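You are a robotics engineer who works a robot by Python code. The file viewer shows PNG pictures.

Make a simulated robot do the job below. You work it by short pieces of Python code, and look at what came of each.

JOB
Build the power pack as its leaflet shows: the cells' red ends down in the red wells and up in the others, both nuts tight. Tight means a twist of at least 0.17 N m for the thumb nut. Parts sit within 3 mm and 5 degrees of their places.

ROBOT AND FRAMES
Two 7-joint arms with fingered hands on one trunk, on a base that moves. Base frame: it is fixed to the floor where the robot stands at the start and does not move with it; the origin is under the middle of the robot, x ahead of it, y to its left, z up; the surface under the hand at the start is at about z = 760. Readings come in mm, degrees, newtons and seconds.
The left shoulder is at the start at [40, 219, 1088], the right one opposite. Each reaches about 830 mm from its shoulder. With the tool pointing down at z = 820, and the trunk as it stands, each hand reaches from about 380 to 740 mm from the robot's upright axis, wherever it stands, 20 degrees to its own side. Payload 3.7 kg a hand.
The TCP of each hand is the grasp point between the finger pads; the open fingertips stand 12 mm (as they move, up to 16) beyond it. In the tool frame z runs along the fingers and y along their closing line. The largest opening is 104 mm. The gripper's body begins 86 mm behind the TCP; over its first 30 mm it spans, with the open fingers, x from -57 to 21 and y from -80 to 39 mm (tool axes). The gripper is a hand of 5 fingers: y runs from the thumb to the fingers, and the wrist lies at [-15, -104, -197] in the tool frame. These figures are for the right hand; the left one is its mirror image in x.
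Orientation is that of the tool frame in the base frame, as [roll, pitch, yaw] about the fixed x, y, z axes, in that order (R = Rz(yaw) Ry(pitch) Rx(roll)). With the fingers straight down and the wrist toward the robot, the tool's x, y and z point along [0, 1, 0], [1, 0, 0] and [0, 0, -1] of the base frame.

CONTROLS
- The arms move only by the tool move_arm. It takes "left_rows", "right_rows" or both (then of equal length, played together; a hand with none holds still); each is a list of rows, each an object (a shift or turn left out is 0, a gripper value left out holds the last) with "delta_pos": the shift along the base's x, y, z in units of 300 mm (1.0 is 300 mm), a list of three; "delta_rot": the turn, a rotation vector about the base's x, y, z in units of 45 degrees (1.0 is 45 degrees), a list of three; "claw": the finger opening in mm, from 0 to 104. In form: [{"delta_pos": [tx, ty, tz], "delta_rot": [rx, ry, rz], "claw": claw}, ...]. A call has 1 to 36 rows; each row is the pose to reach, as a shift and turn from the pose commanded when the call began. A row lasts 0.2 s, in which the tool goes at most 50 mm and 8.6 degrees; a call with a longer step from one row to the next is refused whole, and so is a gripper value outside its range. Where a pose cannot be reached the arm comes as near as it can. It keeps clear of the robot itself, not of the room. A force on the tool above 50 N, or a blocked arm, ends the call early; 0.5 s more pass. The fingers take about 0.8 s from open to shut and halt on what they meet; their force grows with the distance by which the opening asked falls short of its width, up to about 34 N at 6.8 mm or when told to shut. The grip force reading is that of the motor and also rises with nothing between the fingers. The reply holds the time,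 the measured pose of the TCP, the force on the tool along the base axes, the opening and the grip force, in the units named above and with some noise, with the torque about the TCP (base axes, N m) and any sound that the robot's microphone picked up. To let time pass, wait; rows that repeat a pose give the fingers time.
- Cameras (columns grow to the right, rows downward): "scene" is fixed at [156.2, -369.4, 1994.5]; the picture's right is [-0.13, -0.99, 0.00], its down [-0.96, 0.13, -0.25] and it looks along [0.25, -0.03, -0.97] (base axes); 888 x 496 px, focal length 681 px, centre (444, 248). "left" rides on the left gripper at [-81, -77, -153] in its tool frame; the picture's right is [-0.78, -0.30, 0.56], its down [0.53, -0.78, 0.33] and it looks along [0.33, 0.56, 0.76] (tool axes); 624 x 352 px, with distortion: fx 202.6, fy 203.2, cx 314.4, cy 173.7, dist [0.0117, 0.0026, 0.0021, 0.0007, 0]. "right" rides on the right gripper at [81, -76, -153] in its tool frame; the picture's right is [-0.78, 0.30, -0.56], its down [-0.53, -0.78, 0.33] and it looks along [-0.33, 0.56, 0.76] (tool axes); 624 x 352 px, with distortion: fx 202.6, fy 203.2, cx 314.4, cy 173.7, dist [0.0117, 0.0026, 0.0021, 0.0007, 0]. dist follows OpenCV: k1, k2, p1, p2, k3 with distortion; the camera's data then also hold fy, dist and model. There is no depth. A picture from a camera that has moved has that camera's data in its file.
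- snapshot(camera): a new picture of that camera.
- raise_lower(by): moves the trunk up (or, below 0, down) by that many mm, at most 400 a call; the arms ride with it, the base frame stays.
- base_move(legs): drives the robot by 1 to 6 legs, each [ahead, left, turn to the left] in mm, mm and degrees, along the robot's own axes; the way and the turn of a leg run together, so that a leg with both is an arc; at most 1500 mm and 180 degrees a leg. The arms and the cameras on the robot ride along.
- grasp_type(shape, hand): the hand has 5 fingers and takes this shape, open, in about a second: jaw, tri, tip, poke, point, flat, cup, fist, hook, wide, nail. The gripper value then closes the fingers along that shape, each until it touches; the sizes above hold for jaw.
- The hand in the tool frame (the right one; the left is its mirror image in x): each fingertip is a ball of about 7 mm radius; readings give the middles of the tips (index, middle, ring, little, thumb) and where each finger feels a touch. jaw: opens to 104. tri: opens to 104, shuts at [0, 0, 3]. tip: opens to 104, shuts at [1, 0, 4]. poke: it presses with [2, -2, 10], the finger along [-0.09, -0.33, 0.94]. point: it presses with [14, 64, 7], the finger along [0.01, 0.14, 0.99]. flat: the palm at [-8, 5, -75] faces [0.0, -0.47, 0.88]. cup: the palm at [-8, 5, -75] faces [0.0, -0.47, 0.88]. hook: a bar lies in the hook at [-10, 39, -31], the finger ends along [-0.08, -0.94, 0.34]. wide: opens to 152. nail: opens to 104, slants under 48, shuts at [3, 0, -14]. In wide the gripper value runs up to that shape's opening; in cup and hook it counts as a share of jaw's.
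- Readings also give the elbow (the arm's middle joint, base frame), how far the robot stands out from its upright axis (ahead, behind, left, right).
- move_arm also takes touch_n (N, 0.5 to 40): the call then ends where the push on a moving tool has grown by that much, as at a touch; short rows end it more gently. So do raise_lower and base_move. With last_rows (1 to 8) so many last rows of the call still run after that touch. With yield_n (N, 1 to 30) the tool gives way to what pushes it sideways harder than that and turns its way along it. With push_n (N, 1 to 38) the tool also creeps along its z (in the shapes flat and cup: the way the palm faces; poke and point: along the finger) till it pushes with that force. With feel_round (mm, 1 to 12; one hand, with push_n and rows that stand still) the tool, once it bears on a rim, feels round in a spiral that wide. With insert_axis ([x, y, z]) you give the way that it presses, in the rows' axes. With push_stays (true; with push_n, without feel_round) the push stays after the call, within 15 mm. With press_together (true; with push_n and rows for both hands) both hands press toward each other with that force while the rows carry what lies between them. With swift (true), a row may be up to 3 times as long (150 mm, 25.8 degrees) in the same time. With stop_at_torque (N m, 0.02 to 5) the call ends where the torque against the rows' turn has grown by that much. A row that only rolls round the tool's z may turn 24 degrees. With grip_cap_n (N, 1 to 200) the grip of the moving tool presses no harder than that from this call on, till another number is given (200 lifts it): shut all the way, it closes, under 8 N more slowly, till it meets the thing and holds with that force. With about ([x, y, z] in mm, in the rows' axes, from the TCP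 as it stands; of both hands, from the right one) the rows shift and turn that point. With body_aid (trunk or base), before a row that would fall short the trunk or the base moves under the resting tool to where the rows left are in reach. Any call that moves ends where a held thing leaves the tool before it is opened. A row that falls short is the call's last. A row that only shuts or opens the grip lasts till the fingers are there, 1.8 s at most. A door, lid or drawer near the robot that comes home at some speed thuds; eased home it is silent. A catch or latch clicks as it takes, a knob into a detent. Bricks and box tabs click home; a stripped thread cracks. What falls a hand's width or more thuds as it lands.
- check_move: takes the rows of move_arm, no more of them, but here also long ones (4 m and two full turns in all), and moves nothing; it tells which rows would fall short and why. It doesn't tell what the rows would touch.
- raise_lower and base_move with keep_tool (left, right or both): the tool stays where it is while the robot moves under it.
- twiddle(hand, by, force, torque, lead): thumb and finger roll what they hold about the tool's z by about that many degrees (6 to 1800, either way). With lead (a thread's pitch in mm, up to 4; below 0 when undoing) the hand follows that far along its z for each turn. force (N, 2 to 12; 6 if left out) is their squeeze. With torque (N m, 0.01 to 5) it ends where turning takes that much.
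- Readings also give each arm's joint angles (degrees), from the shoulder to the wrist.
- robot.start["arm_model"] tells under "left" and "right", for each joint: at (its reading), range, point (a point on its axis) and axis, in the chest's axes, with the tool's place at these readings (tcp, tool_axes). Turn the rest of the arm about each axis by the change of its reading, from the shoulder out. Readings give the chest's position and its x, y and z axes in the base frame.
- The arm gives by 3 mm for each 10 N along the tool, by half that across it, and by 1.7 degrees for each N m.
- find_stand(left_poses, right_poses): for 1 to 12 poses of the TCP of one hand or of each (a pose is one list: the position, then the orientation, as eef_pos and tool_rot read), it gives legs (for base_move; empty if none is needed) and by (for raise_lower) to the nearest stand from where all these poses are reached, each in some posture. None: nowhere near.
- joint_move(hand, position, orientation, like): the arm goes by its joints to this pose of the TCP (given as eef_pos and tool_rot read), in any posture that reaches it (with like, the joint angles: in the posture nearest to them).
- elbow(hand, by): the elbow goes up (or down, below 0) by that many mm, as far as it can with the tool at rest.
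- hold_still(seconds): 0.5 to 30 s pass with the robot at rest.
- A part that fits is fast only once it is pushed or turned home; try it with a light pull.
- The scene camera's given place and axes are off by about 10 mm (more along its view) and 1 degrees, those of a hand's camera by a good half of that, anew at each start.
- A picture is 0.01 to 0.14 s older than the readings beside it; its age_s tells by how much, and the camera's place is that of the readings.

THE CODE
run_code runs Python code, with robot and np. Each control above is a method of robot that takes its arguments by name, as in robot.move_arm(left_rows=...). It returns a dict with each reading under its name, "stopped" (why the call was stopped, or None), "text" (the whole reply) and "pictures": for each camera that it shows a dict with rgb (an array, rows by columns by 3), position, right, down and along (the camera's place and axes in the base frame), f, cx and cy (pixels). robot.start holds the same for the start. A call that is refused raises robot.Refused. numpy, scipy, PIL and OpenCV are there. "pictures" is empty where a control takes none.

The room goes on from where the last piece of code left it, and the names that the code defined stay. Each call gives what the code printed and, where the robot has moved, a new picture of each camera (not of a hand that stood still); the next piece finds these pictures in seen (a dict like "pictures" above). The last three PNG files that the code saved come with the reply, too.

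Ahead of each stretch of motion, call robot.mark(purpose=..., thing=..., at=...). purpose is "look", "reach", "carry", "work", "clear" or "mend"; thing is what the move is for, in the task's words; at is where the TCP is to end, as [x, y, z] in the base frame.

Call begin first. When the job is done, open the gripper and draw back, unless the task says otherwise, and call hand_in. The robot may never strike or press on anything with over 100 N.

Request:
begin()

```text
The code runs in /workdir/runs/start0.
time_s: 0.0
left_eef_pos: [598.4, 8.9, 1069.6]
left_tool_rot: [-179.9, -0.1, 90.0]
left_force: [0.0, -0.7, -0.4]
left_ft_torque: [0.01, -0.01, -0.01]
left_width: 103.9
left_grasp_force: 0.0
left_shape: jaw
left_fingertips: [[-6.0, 58.4, 3.3], [11.1, 59.5, 3.8], [28.2, 60.1, -0.1], [43.2, 57.2, -18.8], [-0.2, -59.8, 2.3]]
left_joint angles: [92.5, 5.3, -55.6, 69.2, 46.3, -101.2, 48.6]
left_elbow: [359.5, 232.7, 1113.6]
right_eef_pos: [362.7, -334.4, 1068.7]
right_tool_rot: [-180.0, 0.0, 90.0]
right_force: [0.3, 0.5, -0.4]
right_ft_torque: [-0.05, -0.01, 0.03]
right_width: 103.6
right_grasp_force: 0.0
right_shape: jaw
right_fingertips: [[6.1, 58.2, 3.1], [-11.1, 59.3, 3.5], [-27.9, 59.2, 0.4], [-43.1, 57.2, -18.8], [-0.1, -59.5, 1.5]]
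right_joint angles: [14.3, 107.4, 17.0, 126.9, 99.1, -75.3, 41.7]
right_elbow: [34.8, -520.1, 1189.1]
trunk travel left (down, up): [-325.0, 146.0]
robot x, y, heading: [0.6, -1.7, -0.3]
stands out: [674.0, 387.0, 307.0, 598.0]
chest position: [2.3, -1.4, 1087.9]
chest axes: [[1.0, 0.0, -0.0014], [0.0, 1.0, 0.0018], [0.0014, -0.0018, 1.0]]
at 0 s; pictures: scene, right, left
```

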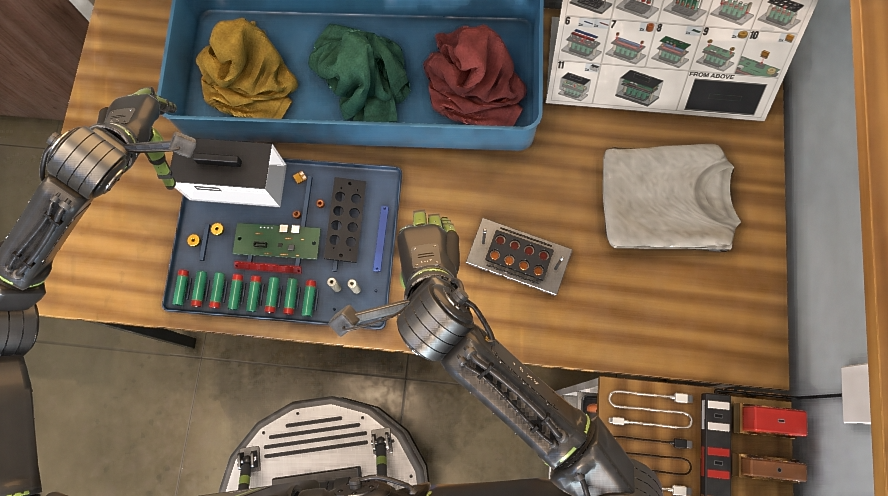

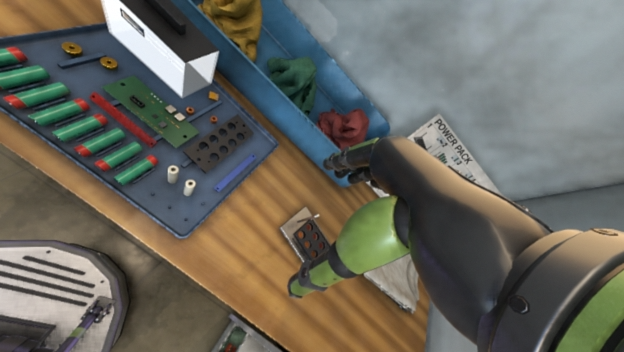

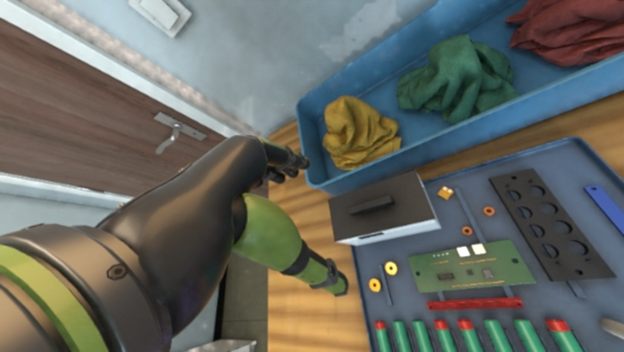

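```python
from PIL import Image
import cv2, os
print(robot.start.keys())
P=robot.start['pictures']
for k,v in P.items():
    print(k,{a:(b if a!='rgb' else b.shape) for a,b in v.items()})
def crop(img,x0,y0,x1,y1,s,name):
    im=Image.fromarray(img[y0:y1,x0:x1]).resize(((x1-x0)*s,(y1-y0)*s),Image.LANCZOS); im.save(name)
sc=P['scene']['rgb']
crop(sc,540,0,830,130,5,'a.png')
crop(sc,150,130,420,340,5,'b.png')
crop(sc,455,205,585,305,10,'c.png')
print(robot.start['arm_model'])
```

```text
dict_keys(['stopped', 'text', 'time_s', 'left_eef_pos', 'left_tool_rot', 'left_force', 'left_ft_torque', 'left_width', 'left_grasp_force', 'left_shape', 'left_fingertips', 'left_joint angles', 'left_elbow', 'right_eef_pos', 'right_tool_rot', 'right_force', 'right_ft_torque', 'right_width', 'right_grasp_force', 'right_shape', 'right_fingertips', 'right_joint angles', 'right_elbow', 'trunk travel left (down, up)', 'robot x, y, heading', 'stands out', 'chest position', 'chest axes', 'pictures', 'arm_model'])
scene {'position': array([ 156.2, -369.4, 1994.5]), 'right': array([-0.1333, -0.9911,  0.    ]), 'down': array([-0.9596,  0.1291, -0.2499]), 'along': array([ 0.2476, -0.0333, -0.9683]), 'f': 681.4, 'cx': 444.0, 'cy': 248.0, 'age_s': 0.096, 'rgb': (496, 888, 3)}
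right {'position': array([ 286.8, -250.6, 1221.7]), 'right': array([ 0.2978, -0.7758,  0.5562]), 'down': array([-0.7762, -0.536 , -0.332 ]), 'along': array([ 0.5556, -0.3329, -0.7619]), 'f': 202.6, 'cx': 314.4, 'cy': 173.7, 'fy': 203.2, 'dist': array([0.0117, 0.0026, 0.0021, 0.0007, 0.    ]), 'model': 'radial', 'age_s': 0.052, 'rgb': (352, 624, 3)}
left {'position': array([ 521.1,  -72.9, 1223.3]), 'right': array([-0.2964, -0.7743, -0.5591]), 'down': array([-0.7773,  0.5358, -0.3297]), 'along': array([ 0.5548,  0.3369, -0.7607]), 'f': 202.6, 'cx': 314.4, 'cy': 173.7, 'fy': 203.2, 'dist': array([0.0117, 0.0026, 0.0021, 0.0007, 0.    ]), 'model': 'radial', 'age_s': 0.037, 'rgb': (352, 624, 3)}
{'left': {'at': [92.48, 5.31, -55.62, 69.21, 46.35, -101.19, 48.59], 'range': [[-66.0, 170.0], [-23.0, 147.0], [-147.0, 147.0], [2.0, 144.0], [-164.0, 164.0], [-115.0, 115.0], [-172.0, 172.0]], 'point': [[38.5, 152.6, 0.4], [38.5, 221.1, 0.2], [133.2, 229.9, 4.5], [355.0, 234.1, 25.7], [410.8, 172.8, 73.8], [490.6, 26.6, 182.9], [523.8, 26.5, 139.0]], 'axis': [[0.0, -1.0, 0.0018], [-0.0447, 0.0018, 0.999], [-0.9947, -0.0927, -0.0444], [0.0892, -0.5637, -0.8211], [-0.4008, 0.7344, -0.5477], [-0.5982, -0.6626, -0.4507], [-0.603, 0.0018, 0.7978]], 'slides': [False, False, False, False, False, False, False], 'tcp': [595.4, 11.2, -14.2], 'tool_axes': [[-0.0001, 1.0, -0.0023], [1.0, 0.0001, 0.0015], [0.0015, -0.0023, -1.0]]}, 'right': {'at': [14.3, 107.41, 17.03, 126.93, 99.1, -75.26, 41.68], 'range': [[-66.0, 170.0], [-23.0, 147.0], [-147.0, 147.0], [2.0, 144.0], [-164.0, 164.0], [-115.0, 115.0], [-172.0, 172.0]], 'point': [[38.5, -148.7, 0.9], [38.5, -217.2, 1.0], [31.4, -307.9, 28.8], [32.1, -517.9, 103.6], [109.5, -471.8, 136.1], [254.8, -343.6, 182.1], [287.9, -343.7, 138.2]], 'axis':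 [[0.0, -1.0, 0.0018], [-0.9687, -0.0004, -0.2484], [-0.0743, -0.9537, 0.2915], [-0.5104, 0.2875, 0.8105], [0.7295, 0.6438, 0.231], [0.5304, -0.7457, 0.4034], [0.6034, -0.0022, -0.7974]], 'slides': [False, False, False, False, False, False, False], 'tcp': [359.6, -329.2, -15.0], 'tool_axes': [[-0.0001, 1.0, -0.0029], [1.0, 0.0001, 0.002], [0.002, -0.0029, -1.0]]}}
at 0 s; pictures: a.png, b.png, c.png
```

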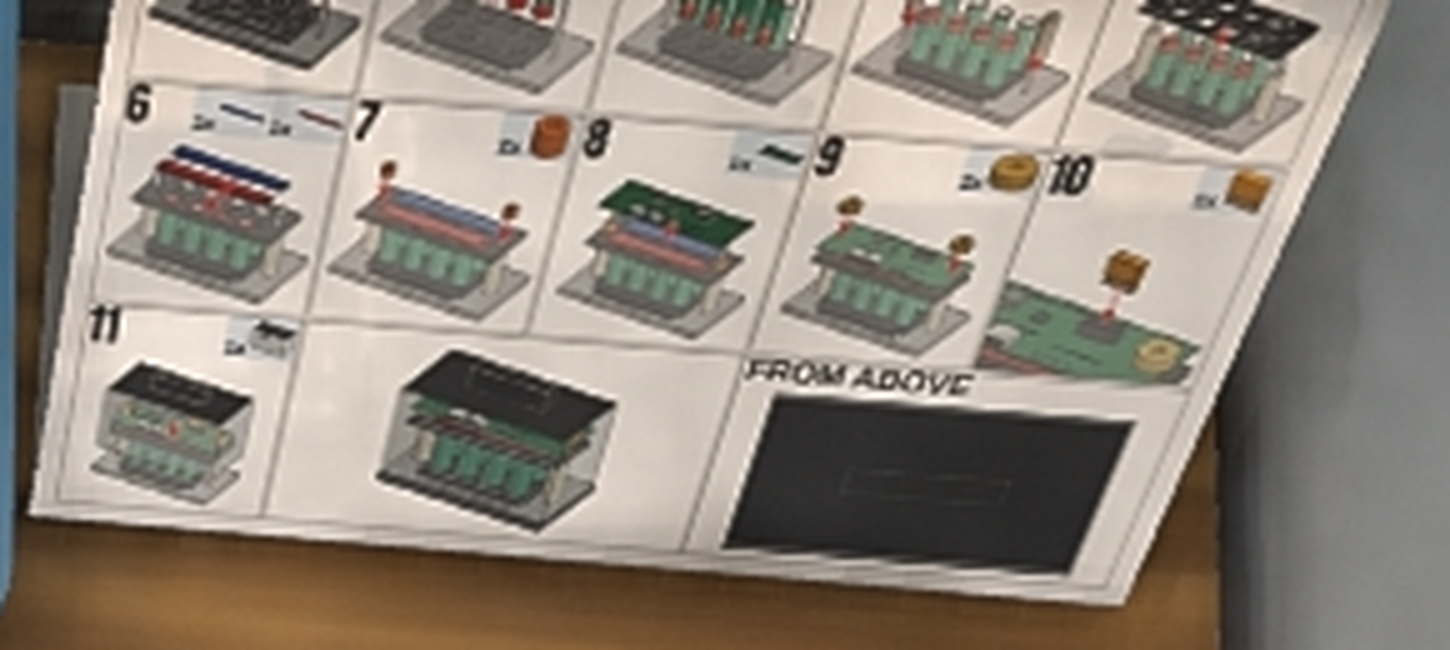

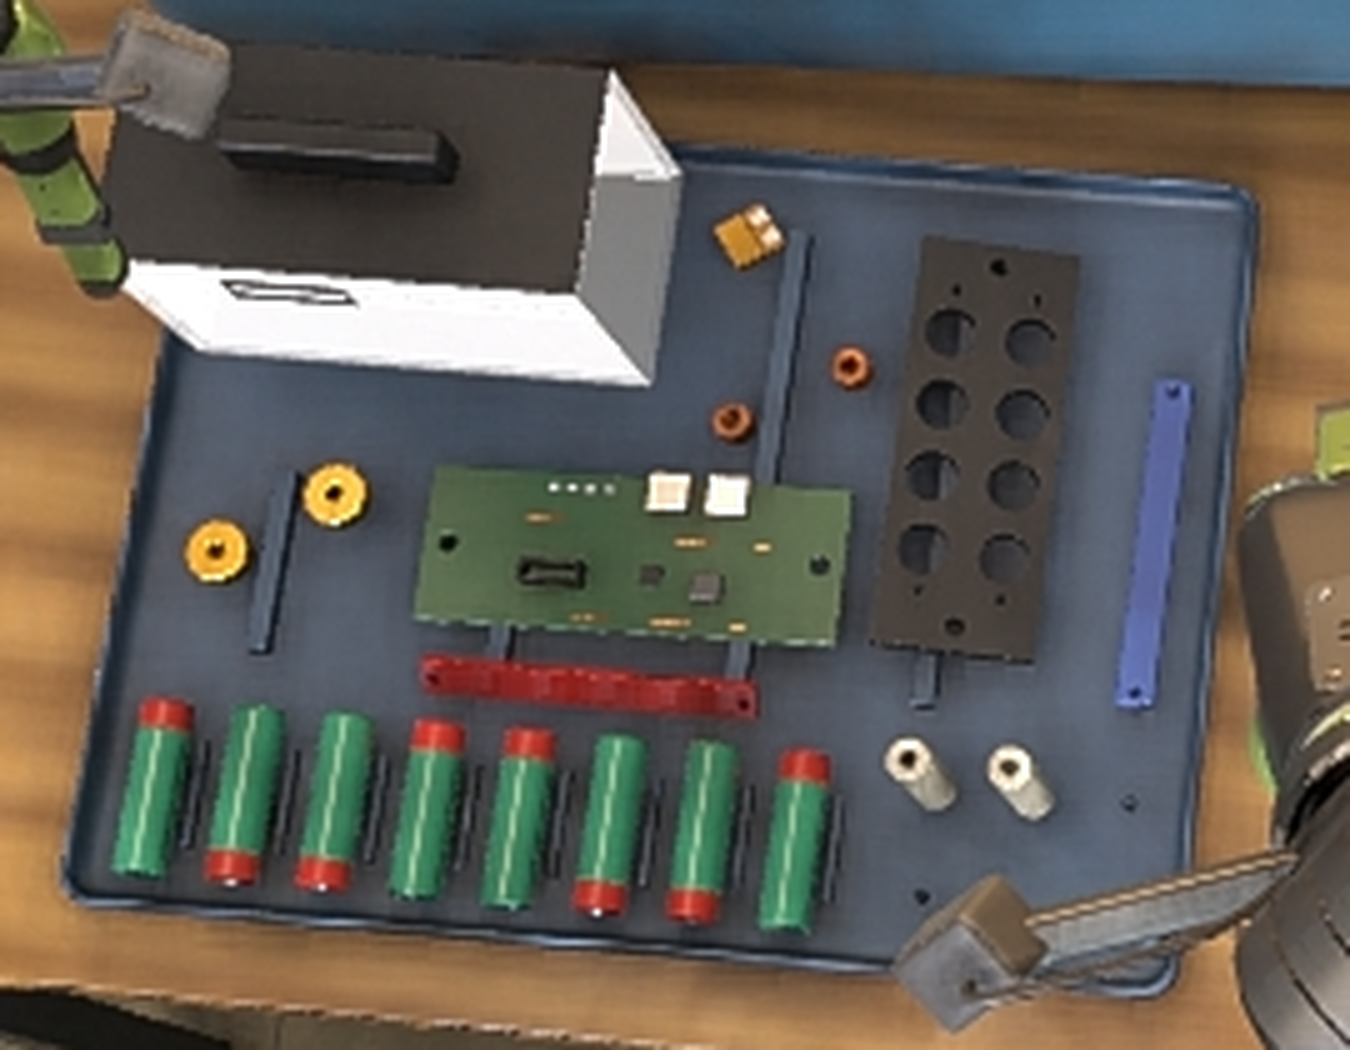

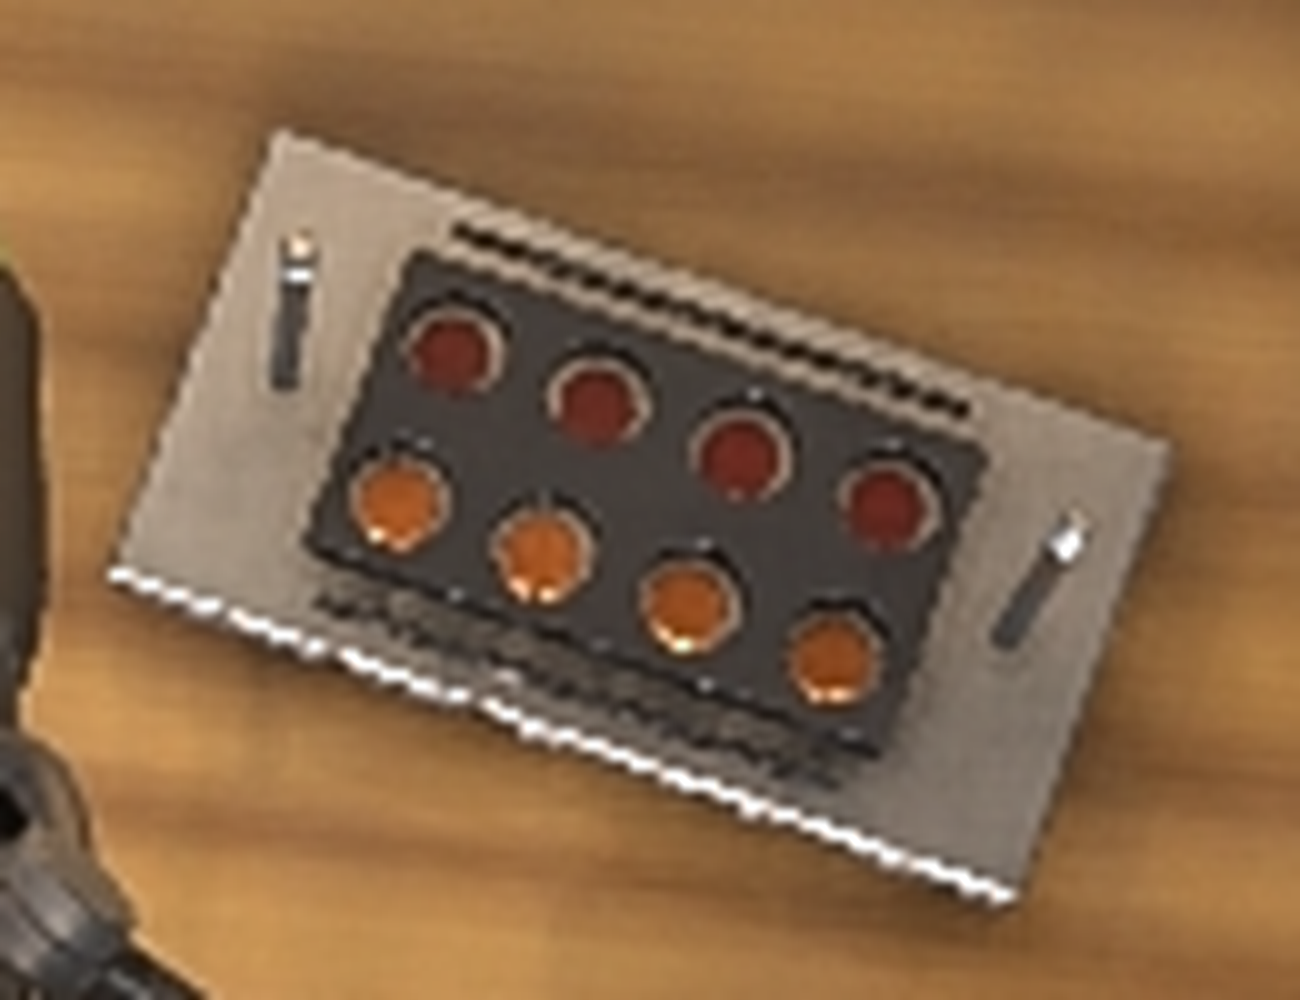

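```python
from scipy.spatial.transform import Rotation as Rot
import pickle, time
np.set_printoptions(precision=2,suppress=True,linewidth=160)
def avg(cam,n=8):
    ims=[];
    for i in range(n):
        r=robot.snapshot(camera=cam); p=r['pictures'][cam]; ims.append(p['rgb'].astype(np.float32))
    p=dict(p); p['f32']=np.mean(ims,0); p['rgb']=np.clip(p['f32']+.5,0,255).astype(np.uint8); p['reply']={k:v for k,v in r.items() if k!='pictures'}
    return p
def ray(p,u,v):
    if 'dist' in p:
        K=np.array([[p['f'],0,p['cx']],[0,p['fy'],p['cy']],[0,0,1]])
        x,y=cv2.undistortPoints(np.array([[[u,v]]],float),K,np.array(p['dist']))[0,0]
    else: x,y=(u-p['cx'])/p['f'],(v-p['cy'])/p['f']
    return x*np.array(p['right'])+y*np.array(p['down'])+np.array(p['along'])
def bp(p,u,v,z):
    d=ray(p,u,v); o=np.array(p['position']); return o+d*(z-o[2])/d[2]
S0=avg('scene',12); R0=avg('right',8); L0=avg('left',8)
print(S0['reply'].keys(), S0['reply']['text'])
for n,(u,v,z) in dict(base=(520,256,770),c1=(181,287,775),c8=(309,298,775),sp1=(334,285,780),plate=(345,220,775),pcb=(277,241,775),red=(268,267,775),blue=(381,238,770),nut=(193,240,770),fuse=(299,177,770),cover=(230,170,860),leafBL=(546,102,770),leafBR=(765,120,770),edge1=(100,325,760),edge2=(790,388,760)).items():
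    print(n,bp(S0,u,v,z))
crop(S0['rgb'],540,0,830,130,6,'a.png')
crop(L0['rgb'],320,130,624,352,5,'b.png')
crop(R0['rgb'],0,0,330,250,5,'c.png')
```

```text
dict_keys(['stopped', 'text', 'taken']) taken
base [ 435.42 -548.84  770.  ]
c1 [459.18  73.2  775.  ]
c8 [ 407.85 -156.15  775.  ]
sp1 [ 424.63 -204.02  780.  ]
plate [ 546.22 -235.25  775.  ]
pcb [ 522.56 -106.39  775.  ]
red [475.4  -86.44 775.  ]
blue [ 504.02 -297.76  770.  ]
nut [546.84  49.52 770.  ]
fuse [ 644.76 -156.08  770.  ]
cover [638.29 -51.65 860.  ]
leafBL [ 736.16 -649.6   770.  ]
leafBR [  641.38 -1066.4    770.  ]
edge1 [411.96 227.25 760.  ]
edge2 [ 135.32 -986.91  760.  ]
at 0 s; pictures: a.png, b.png, c.png
```

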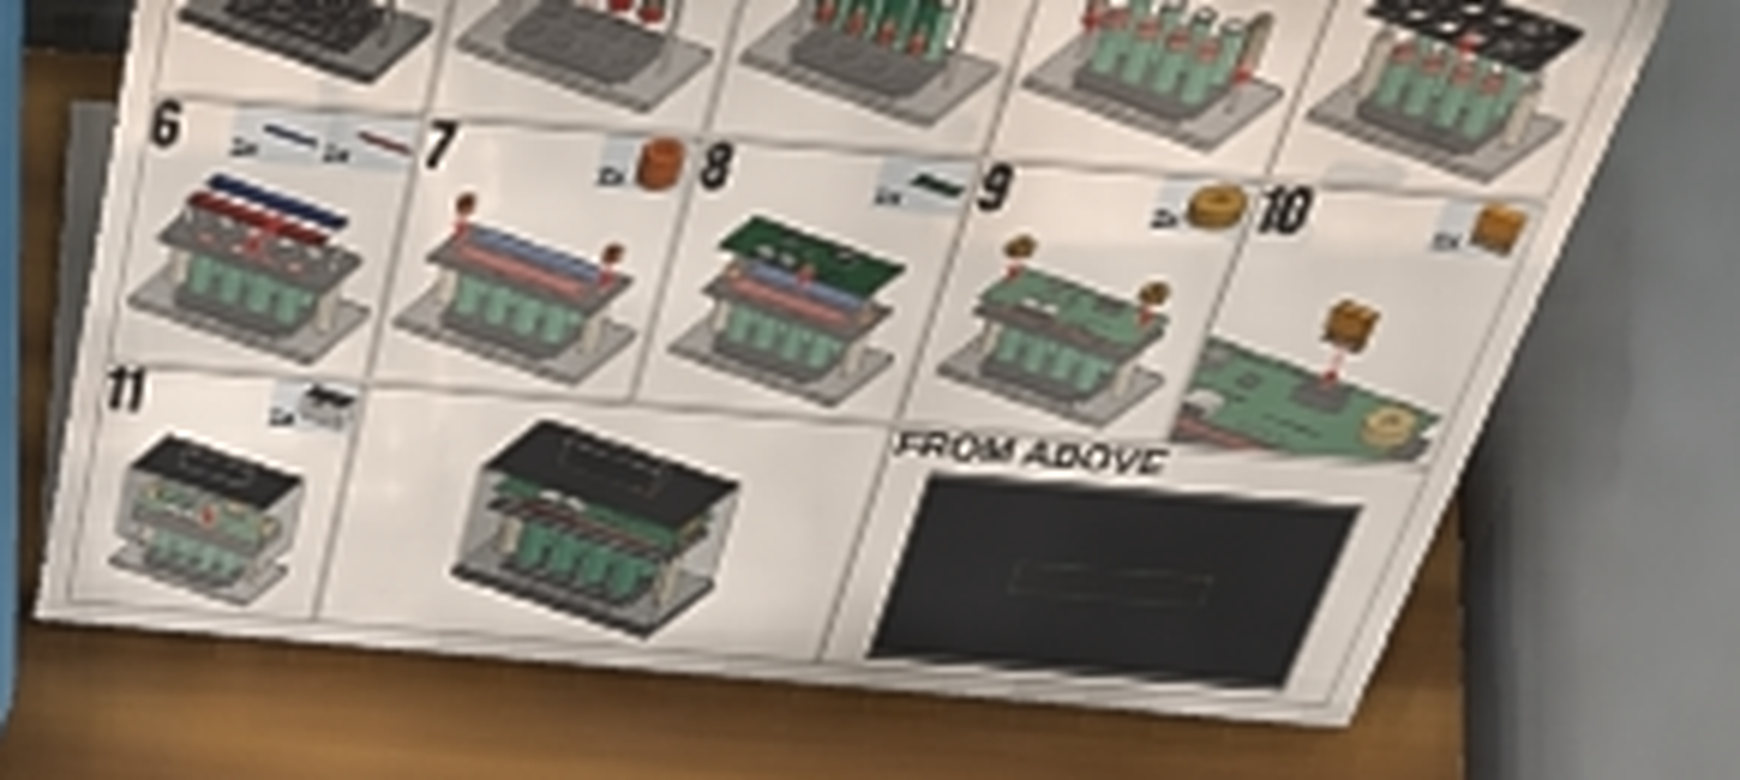

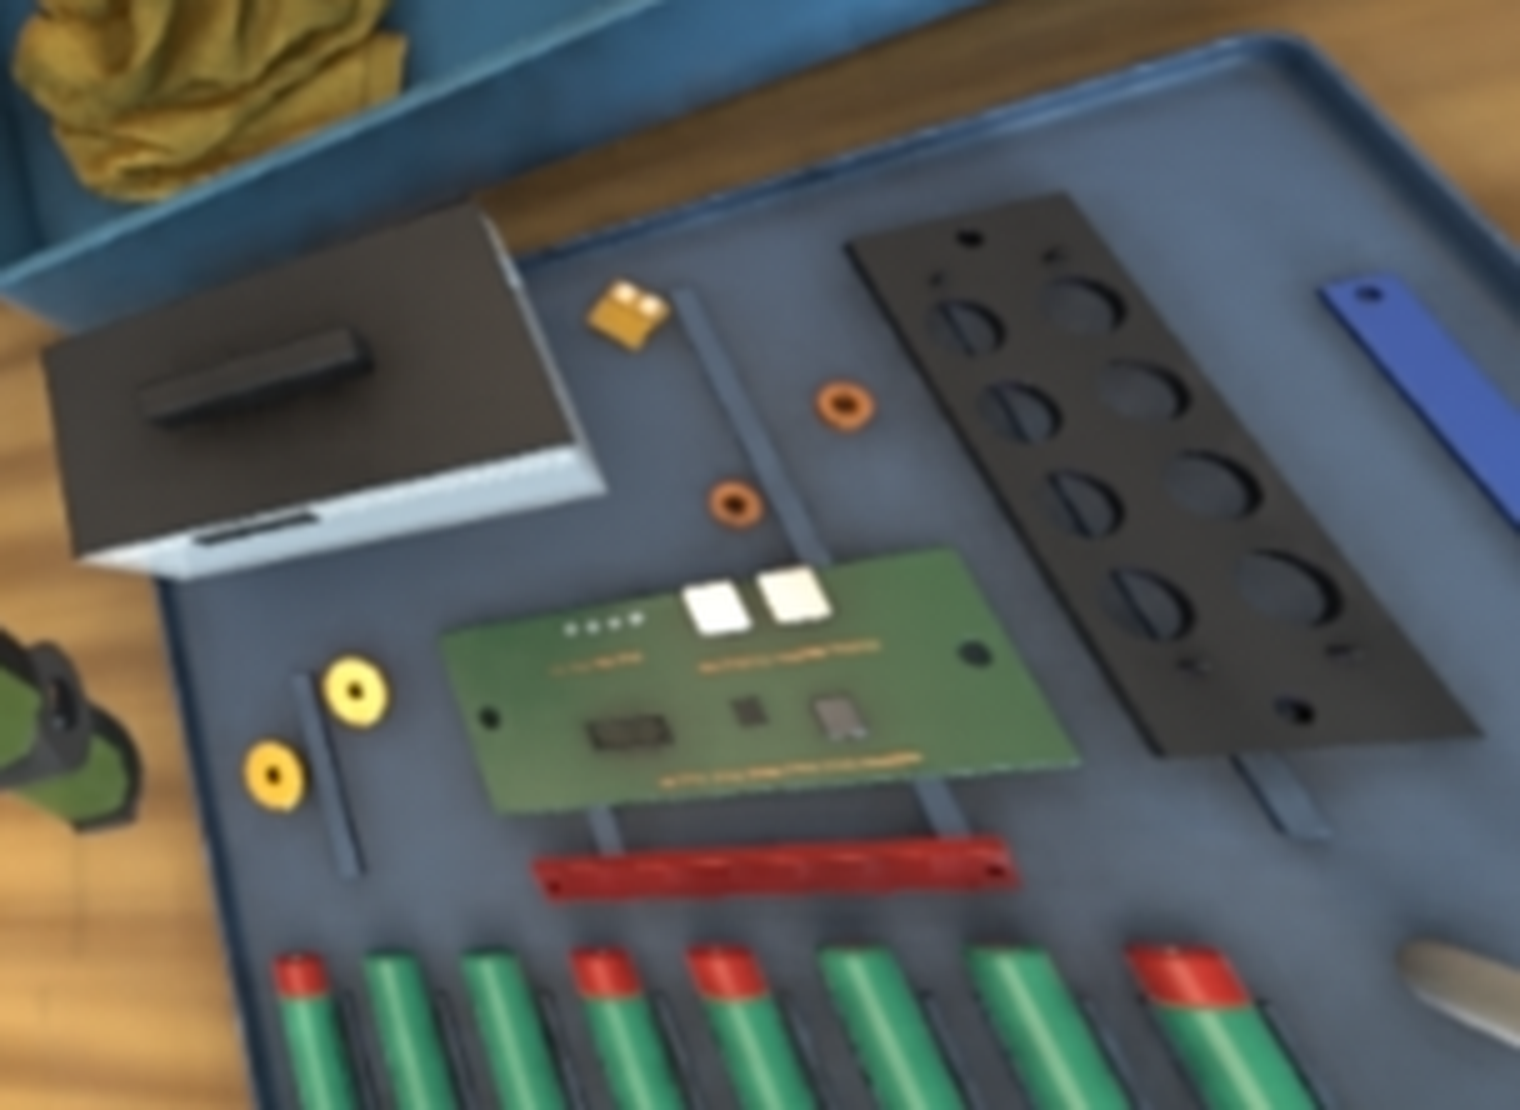

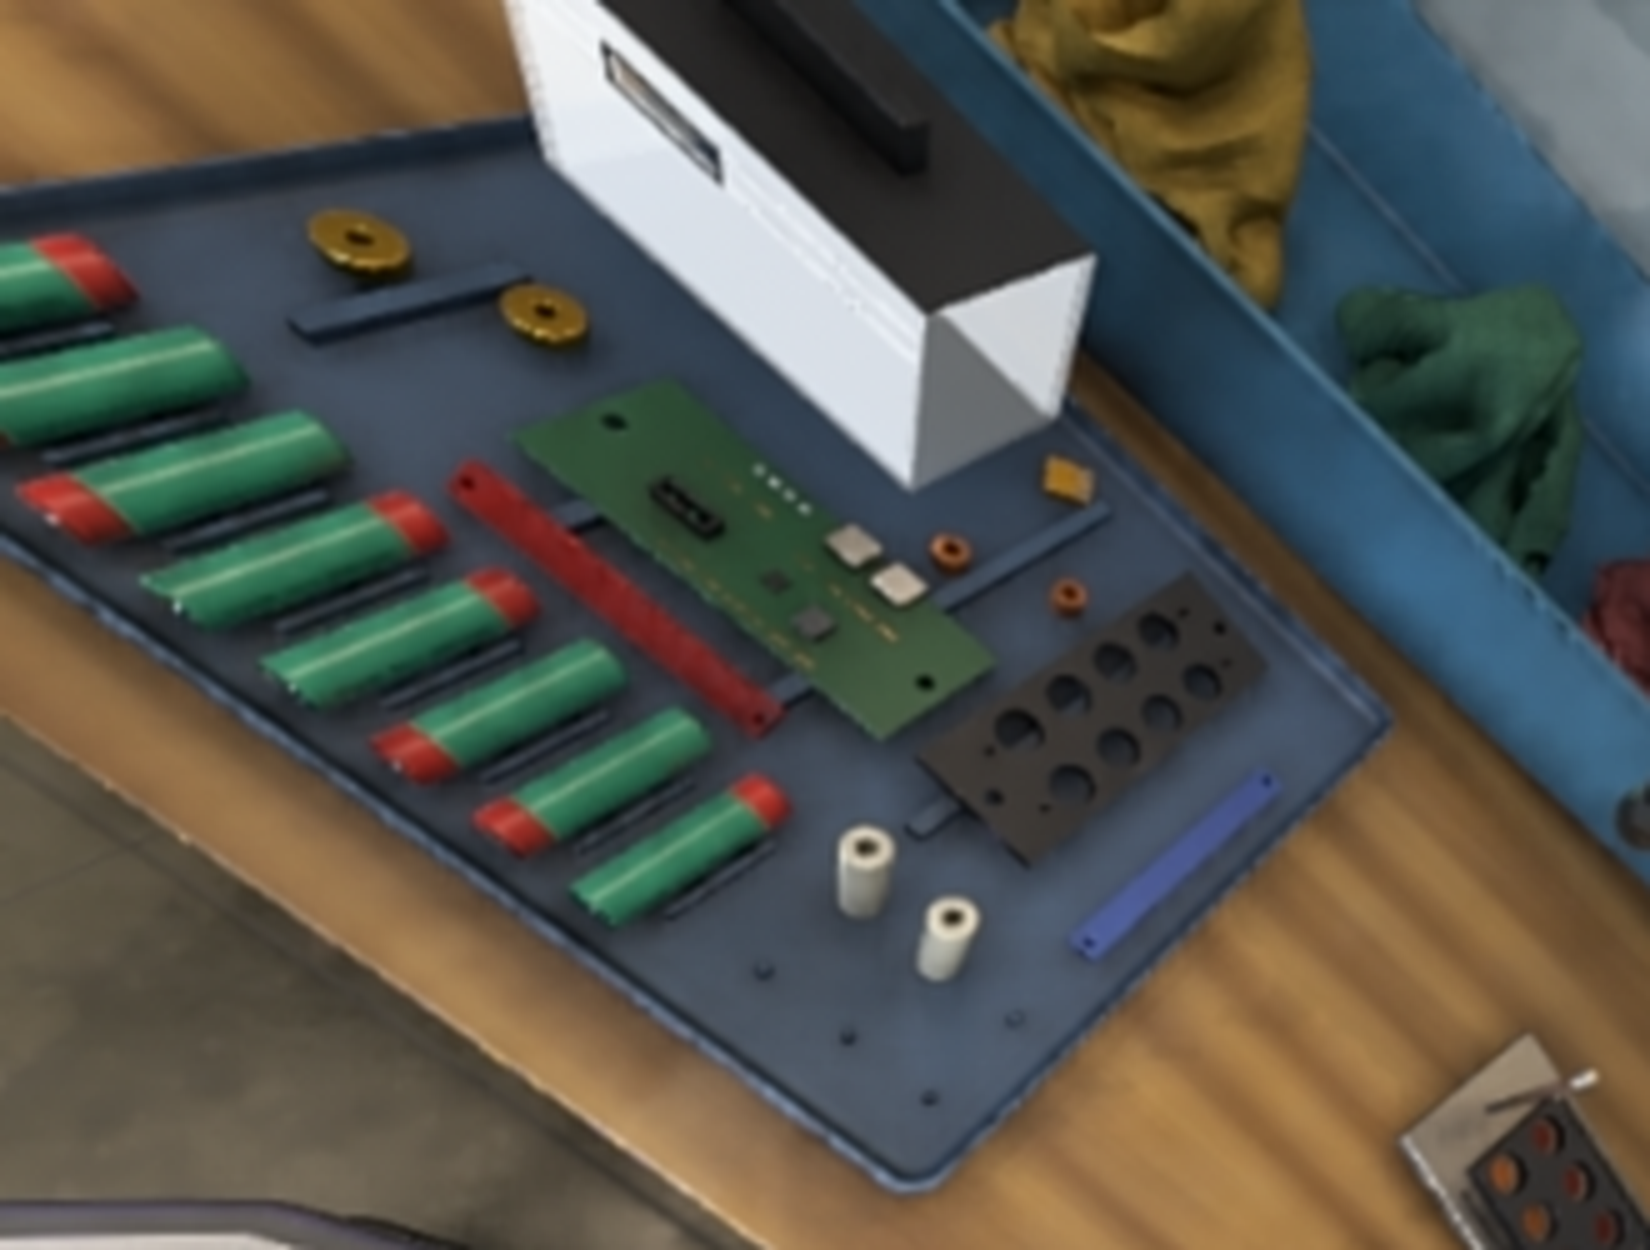

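```python
for i in range(4):
    p=robot.snapshot(camera='right')['pictures']['right']; print(p['position'],np.round(p['along']*1000,1),np.round(p['right']*1000,1))
crop(S0['rgb'],555,0,700,70,12,'a.png')
crop(S0['rgb'],660,0,825,85,11,'b.png')
crop(R0['rgb'],395,100,510,210,10,'c.png')
import inspect
print([a for a in dir(robot) if not a.startswith('_')])
```

```text
[ 286.8 -250.6 1221.7] [ 555.6 -332.9 -761.9] [ 297.8 -775.8  556.2]
[ 286.8 -250.6 1221.7] [ 555.6 -332.9 -761.9] [ 297.8 -775.8  556.2]
[ 286.8 -250.6 1221.7] [ 555.6 -332.9 -761.9] [ 297.8 -775.8  556.2]
[ 286.8 -250.6 1221.7] [ 555.6 -332.9 -761.9] [ 297.8 -775.8  556.2]
['Refused', 'start']
at 0 s; pictures: a.png, b.png, c.png
```

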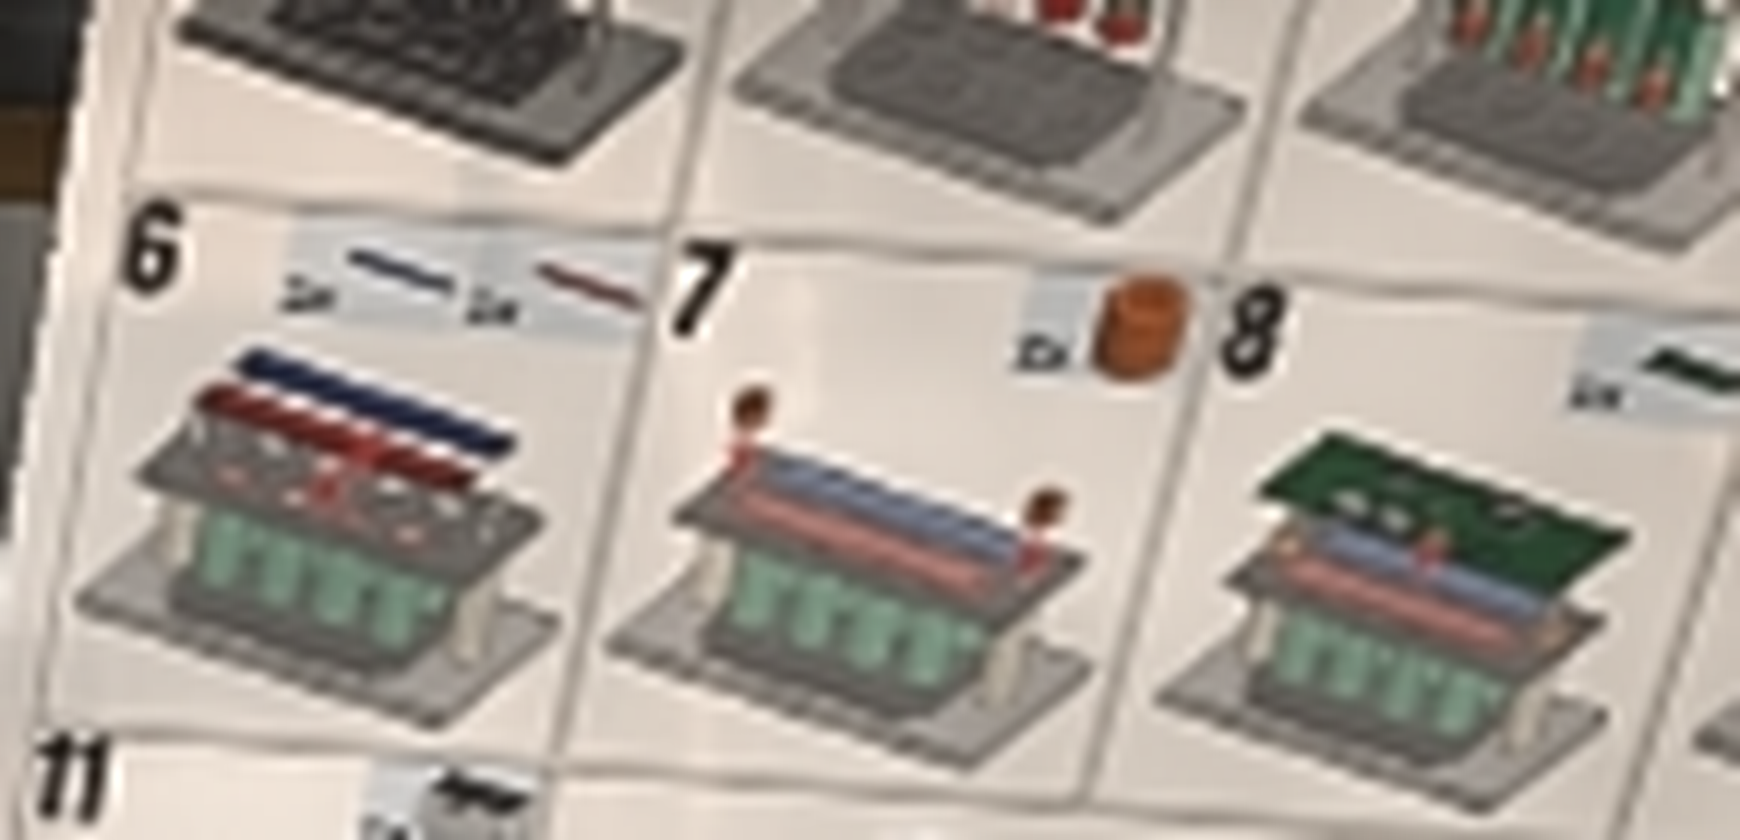

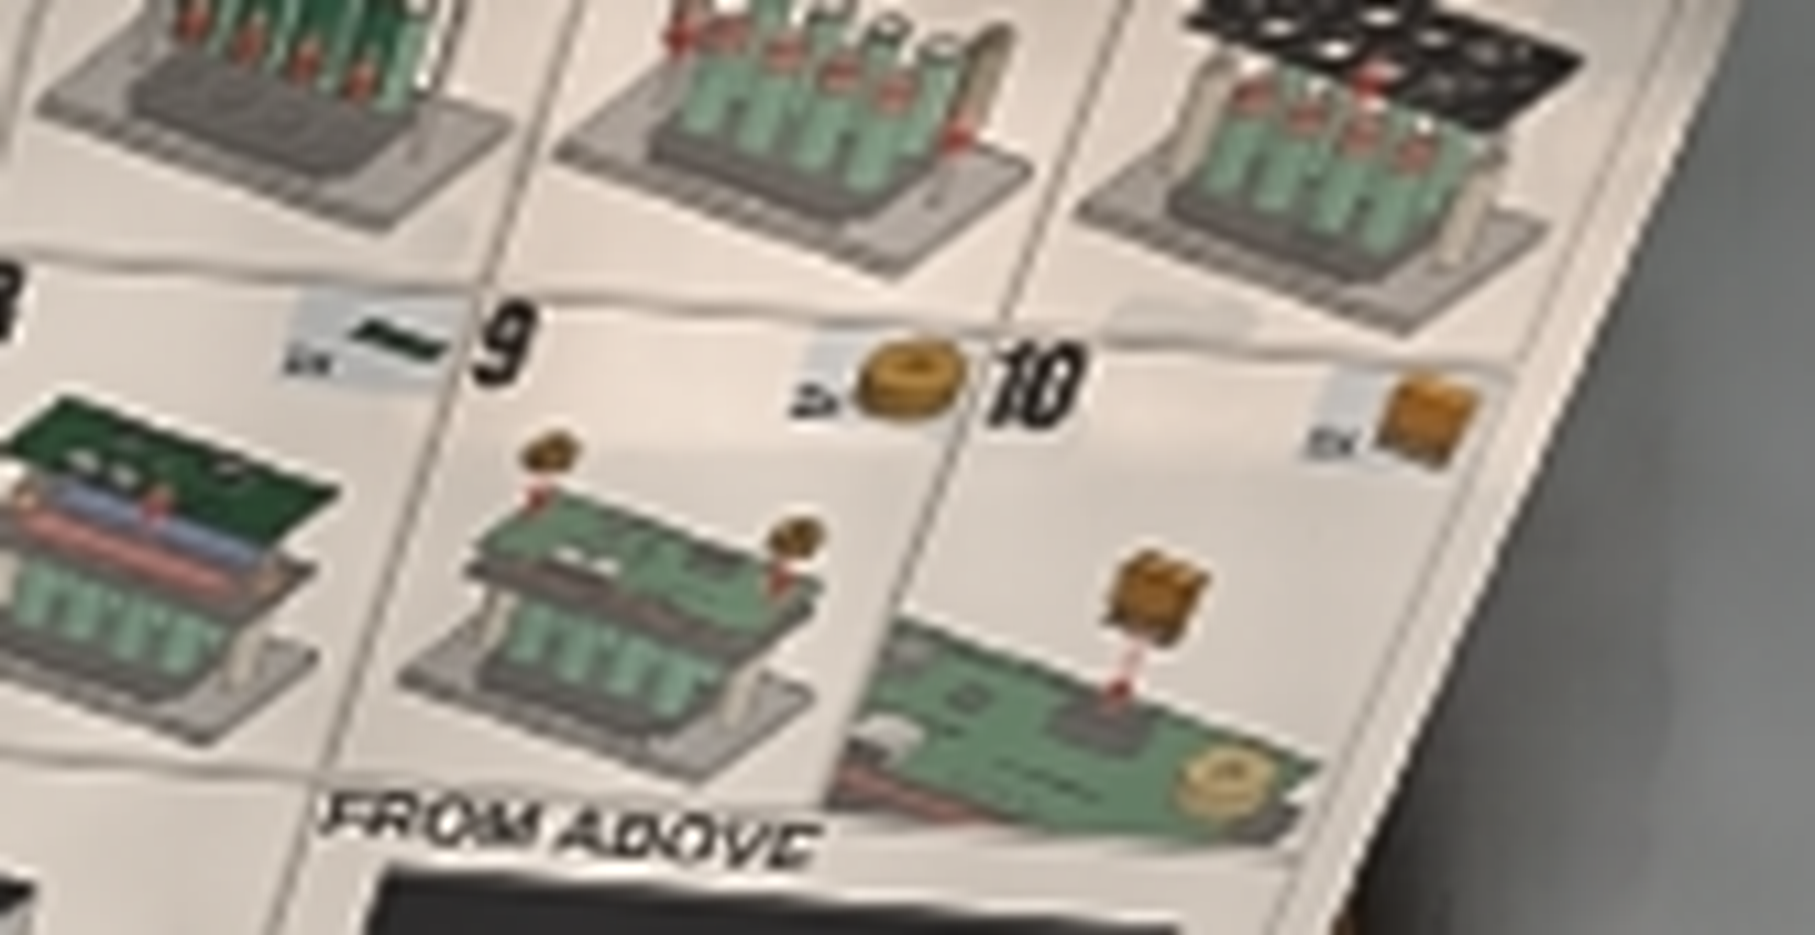

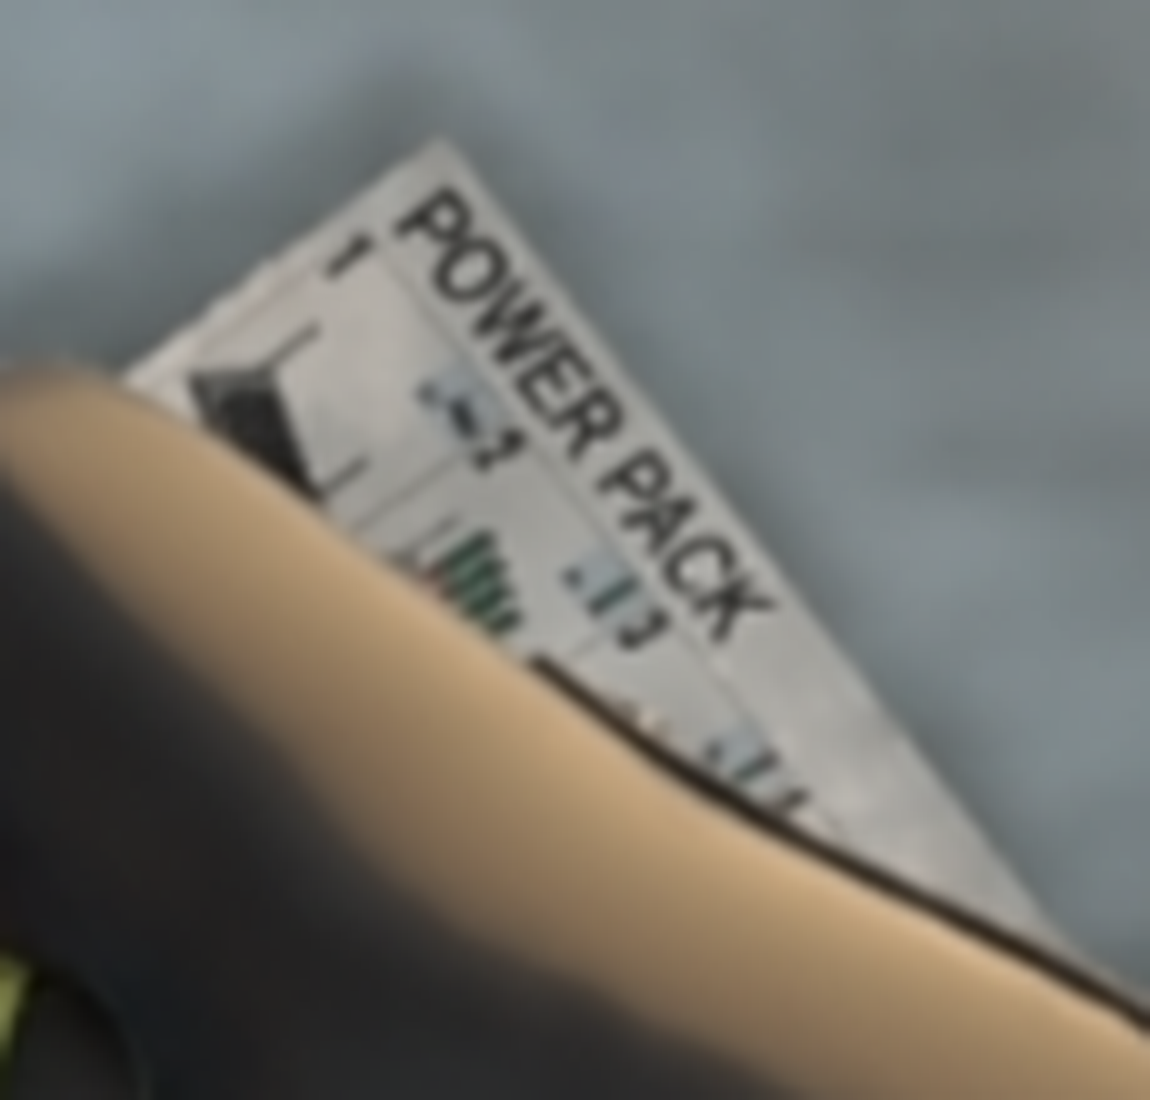

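```python
from scipy.optimize import least_squares
V={'S0':S0,'L0':L0,'R0':R0}
S0['cam']='scene';L0['cam']='left';R0['cam']='right'
OBS={}
def add(view,x0,y0,s,d,sig=0.4):
    for n,(X,Y) in d.items(): OBS[(view,n)]=(x0+(X+.5)/s-.5,y0+(Y+.5)/s-.5,sig)
add('S0',150,130,5,dict(nutA=(215,551),nutB=(334,493),ringA=(731,420),ringB=(850,366),pcbL=(447,542),pcbR=(820,565),plF=(997,266),plN=(954,626),redL=(432,680),redR=(743,704),bluF=(1172,392),bluN=(1134,692),tubeA=(906,759),tubeB=(1009,767),cvTNR=(578,294),cvTFR=(611,70),cvBNR=(650,385),cvBNL=(197,350),bump1=(1130,803),bump2=(923,897),pcbNL=(414,620),pcbNR=(836,648),pcbFL=(437,465),pcbFR=(853,490),plNL=(872,643),plNR=(1035,658),plFL=(922,236),plFR=(1081,256)))
add('L0',320,130,5,dict(nutA=(273,775),nutB=(355,690),ringA=(734,503),ringB=(845,404),pcbL=(489,717),pcbR=(975,654),plF=(969,238),plN=(1297,711),redL=(553,886),redR=(995,870),bluF=(1369,293),cvTNR=(574,443),cvTFR=(477,203),cvTNL=(78,557),cvBNR=(606,491),cvBNL=(183,580),pcbNL=(497,814),pcbNR=(1082,765),pcbFL=(441,634),pcbFR=(953,548),plNR=(1484,735),plFL=(849,241),plFR=(1066,192)))
add('R0',0,0,5,dict(nutA=(360,238),nutB=(545,312),ringA=(950,548),ringB=(1069,593),pcbL=(613,421),pcbR=(925,682),plF=(1220,627),plN=(994,796),redL=(467,483),redR=(759,718),bluF=(1266,779),bluN=(1089,943),tubeA=(866,847),tubeB=(952,917),cvTNR=(930,313),cvTFR=(1093,254),cvBNR=(912,490),cvBNL=(549,163),bump1=(1015,1019),bump2=(763,970),pcbNL=(512,437),pcbNR=(884,742),pcbFL=(668,374),pcbFR=(997,662),plNL=(918,755),plNR=(1030,860),plFL=(1192,570),plFR=(1270,662)))
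add('R0',0,0,5,dict(studL=(1588,1079),bsFL=(1530,1036),bsNL=(1400,1138),studLb=(1488,1108)),0.6)
add('S0',455,205,10,dict(studL=(299,243),bsFL=(280,130),bsNL=(108,572),studLb=(285,385)),0.6)
CAL={c:np.zeros(6) for c in ('scene','left','right')}
def campose(p,cal=None,dv=None):
    c=CAL[p['cam']] if cal is None else cal
    R=np.array([p['right'],p['down'],p['along']]).T
    U,_,Wt=np.linalg.svd(R); R=U@Wt
    o=np.array(p['position'])+R@c[:3]; R=R@Rot.from_rotvec(np.radians(c[3:])).as_matrix()
    if dv is None: dv=p.get('dv')
    if dv is not None:
        o=o+dv[:3]; R=Rot.from_rotvec(np.radians(dv[3:])).as_matrix()@R
    return o,R
def proj(p,X,oR=None):
    o,R=campose(p) if oR is None else oR
    q=(np.atleast_2d(X)-o)@R; x=q[:,0]/q[:,2]; y=q[:,1]/q[:,2]
    if 'dist' in p:
        k1,k2,p1,p2,k3=p['dist']; r2=x*x+y*y; f=1+k1*r2+k2*r2*r2
        x,y=x*f+2*p1*x*y+p2*(r2+2*x*x), y*f+p1*(r2+2*y*y)+2*p2*x*y
    return np.c_[p['f']*x+p['cx'],p.get('fy',p['f'])*y+p['cy']]
def ray(p,u,v):
    o,R=campose(p)
    if 'dist' in p:
        K=np.array([[p['f'],0,p['cx']],[0,p['fy'],p['cy']],[0,0,1]])
        x,y=cv2.undistortPointsIter(np.array([[[u,v]]],float),K,np.array(p['dist']),None,None,(3,50,1e-9))[0,0]
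    else: x,y=(u-p['cx'])/p['f'],(v-p['cy'])/p['f']
    return o,R@np.array([x,y,1.])
def bp(p,u,v,z):
    o,d=ray(p,u,v); return o+d*(z-o[2])/d[2]
def tri(lst):
    A=np.zeros((3,3));b=np.zeros(3)
    for p,u,v in lst:
        o,d=ray(p,u,v); d=d/np.linalg.norm(d); M=np.eye(3)-np.outer(d,d); A+=M;b+=M@o
    return np.linalg.solve(A,b)
PT={}
EXTRA=[]  # functions PT->residual list
def BA(verbose=True):
    cnt={}
    for (v,n) in OBS: cnt.setdefault(n,[]).append(v)
    names=[n for n in cnt if len(cnt[n])>1]; vs=sorted({v for n in names for v in cnt[n]})
    hv=[v for v in vs if V[v]['cam']!='scene']
    cams=['scene','left','right']
    x0=np.r_[np.concatenate([CAL[c] for c in cams]),np.zeros(6*len(hv)),np.concatenate([tri([(V[v],*OBS[(v,n)][:2]) for v in cnt[n]]) for n in names])]
    off=18+6*len(hv); idx={n:i for i,n in enumerate(names)}
    per={v:[n for n in names if (v,n) in OBS] for v in vs}
    uv={v:np.array([OBS[(v,n)] for n in per[v]]) for v in vs}; ii={v:[idx[n] for n in per[v]] for v in vs}
    pri=np.r_[[8,8,12,.8,.8,.8],[4,4,4,.45,.45,.45]*2,[.25,.25,.25,.06,.06,.06]*len(hv)]
    def f(x,det=False):
        X=x[off:].reshape(-1,3); r=[x[:off]/pri]; D={}
        for v in vs:
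            p=V[v]; ci=cams.index(p['cam']); dv=x[18+6*hv.index(v):][:6] if v in hv else np.zeros(6)
            e=proj(p,X[ii[v]],campose(p,x[6*ci:6*ci+6],dv))-uv[v][:,:2]; D[v]=e
            e=(e/uv[v][:,2:]).ravel(); r.append(np.sign(e)*np.sqrt(2*4*(np.sqrt(1+e*e/4)-1)))
        if EXTRA:
            Pd={n:X[i] for n,i in idx.items()}
            for g in EXTRA: r.append(np.atleast_1d(g(Pd)))
        return D if det else np.concatenate(r)
    s=least_squares(f,x0,method='lm'); x=s.x
    cov=np.linalg.inv(s.jac.T@s.jac); sd=np.sqrt(np.diag(cov))
    for i,c in enumerate(cams): CAL[c]=x[6*i:6*i+6]; print(c,CAL[c],'+-',sd[6*i:6*i+6])
    for i,v in enumerate(hv): V[v]['dv']=x[18+6*i:24+6*i]
    for n,i in idx.items():
        PT[n]=x[off+3*i:off+3*i+3]
        if verbose: print(n,PT[n],'+-',sd[off+3*i:off+3*i+3],len(cnt[n]))
    for v,e in f(x,True).items():
        m=np.linalg.norm(e,axis=1); print(v,'rms %.2f'%np.sqrt((m**2).mean()),[(per[v][i],e[i].round(1).tolist()) for i in np.where(m>1)[0]])
BA()
```

```text
scene [-6.34  3.24 -6.48 -0.39 -1.14 -0.  ] +- [5.77 5.96 9.89 0.31 0.3  0.3 ]
left [ 2.03 -2.35 -0.48 -0.04 -0.15 -0.29] +- [3.23 3.13 3.26 0.34 0.35 0.3 ]
right [-1.35 -0.36 -0.16 -0.22 -0.04  0.02] +- [2.95 3.31 2.94 0.33 0.31 0.31]
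nutA [542.18  90.07 764.56] +- [4.42 5.12 7.63] 3
nutB [558.58  44.45 764.  ] +- [4.46 4.75 7.6 ] 3
ringA [ 566.95 -108.29  766.66] +- [4.36 3.89 7.23] 3
ringB [ 581.84 -155.19  767.07] +- [4.45 3.82 7.18] 3
pcbL [534.1    3.07 762.9 ] +- [4.25 4.41 7.42] 3
pcbR [ 505.75 -136.87  764.38] +- [4.01 3.78 7.11] 3
plF [ 612.71 -215.62  770.82] +- [4.67 3.89 7.13] 3
plN [ 473.73 -185.98  771.47] +- [3.86 3.71 6.97] 3
redL [482.07  11.9  761.29] +- [4.01 4.43 7.3 ] 3
redR [ 456.85 -104.24  763.52] +- [3.83 3.83 7.09] 3
bluF [ 556.88 -275.39  762.23] +- [4.34 4.02 7.19] 3
bluN [ 441.47 -249.47  763.59] +- [ 4.49  3.88 10.64] 2
tubeA [ 417.38 -170.49  810.55] +- [ 4.82  4.11 12.79] 2
tubeB [ 408.74 -206.82  813.92] +- [ 4.88  3.85 13.55] 2
cvTNR [589.08 -77.   861.98] +- [4.21 3.73 5.94] 3
cvTFR [671.61 -94.65 861.11] +- [4.95 3.81 6.2 ] 3
cvBNR [588.91 -76.38 754.57] +- [4.59 4.06 7.57] 3
cvBNL [628.33  98.98 749.72] +- [5.22 5.45 8.38] 3
bump1 [ 400.93 -242.96  759.14] +- [ 4.6   3.89 13.33] 2
bump2 [ 372.47 -166.85  780.36] +- [ 7.78  7.4  36.85] 2
pcbNL [506.29  17.11 761.24] +- [4.12 4.48 7.38] 3
pcbNR [ 473.89 -140.07  761.91] +- [3.89 3.77 7.12] 3
pcbFL [563.95   4.1  766.49] +- [4.45 4.45 7.49] 3
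pcbFR [ 533.03 -151.66  763.67] +- [4.15 3.79 7.15] 3
plNL [ 469.25 -156.66  780.03] +- [4.57 3.95 9.96] 2
plNR [ 459.44 -212.76  764.71] +- [3.84 3.76 7.11] 3
plFL [ 627.36 -188.95  775.41] +- [4.77 3.86 7.11] 3
plFR [ 614.55 -246.02  765.54] +- [4.72 3.98 7.22] 3
studL [ 464.78 -452.18  853.38] +- [4.17 4.94 6.93] 2
bsFL [ 510.98 -458.64  766.13] +- [4.73 5.26 8.62] 2
bsNL [ 431.39 -414.91  762.56] +- [4.34 4.88 8.99] 2
studLb [ 463.36 -452.21  764.1 ] +- [4.49 5.19 8.67] 2
L0 rms 0.24 []
R0 rms 0.33 []
S0 rms 0.26 []
at 0 s; pictures: none, as the robot has not moved
```

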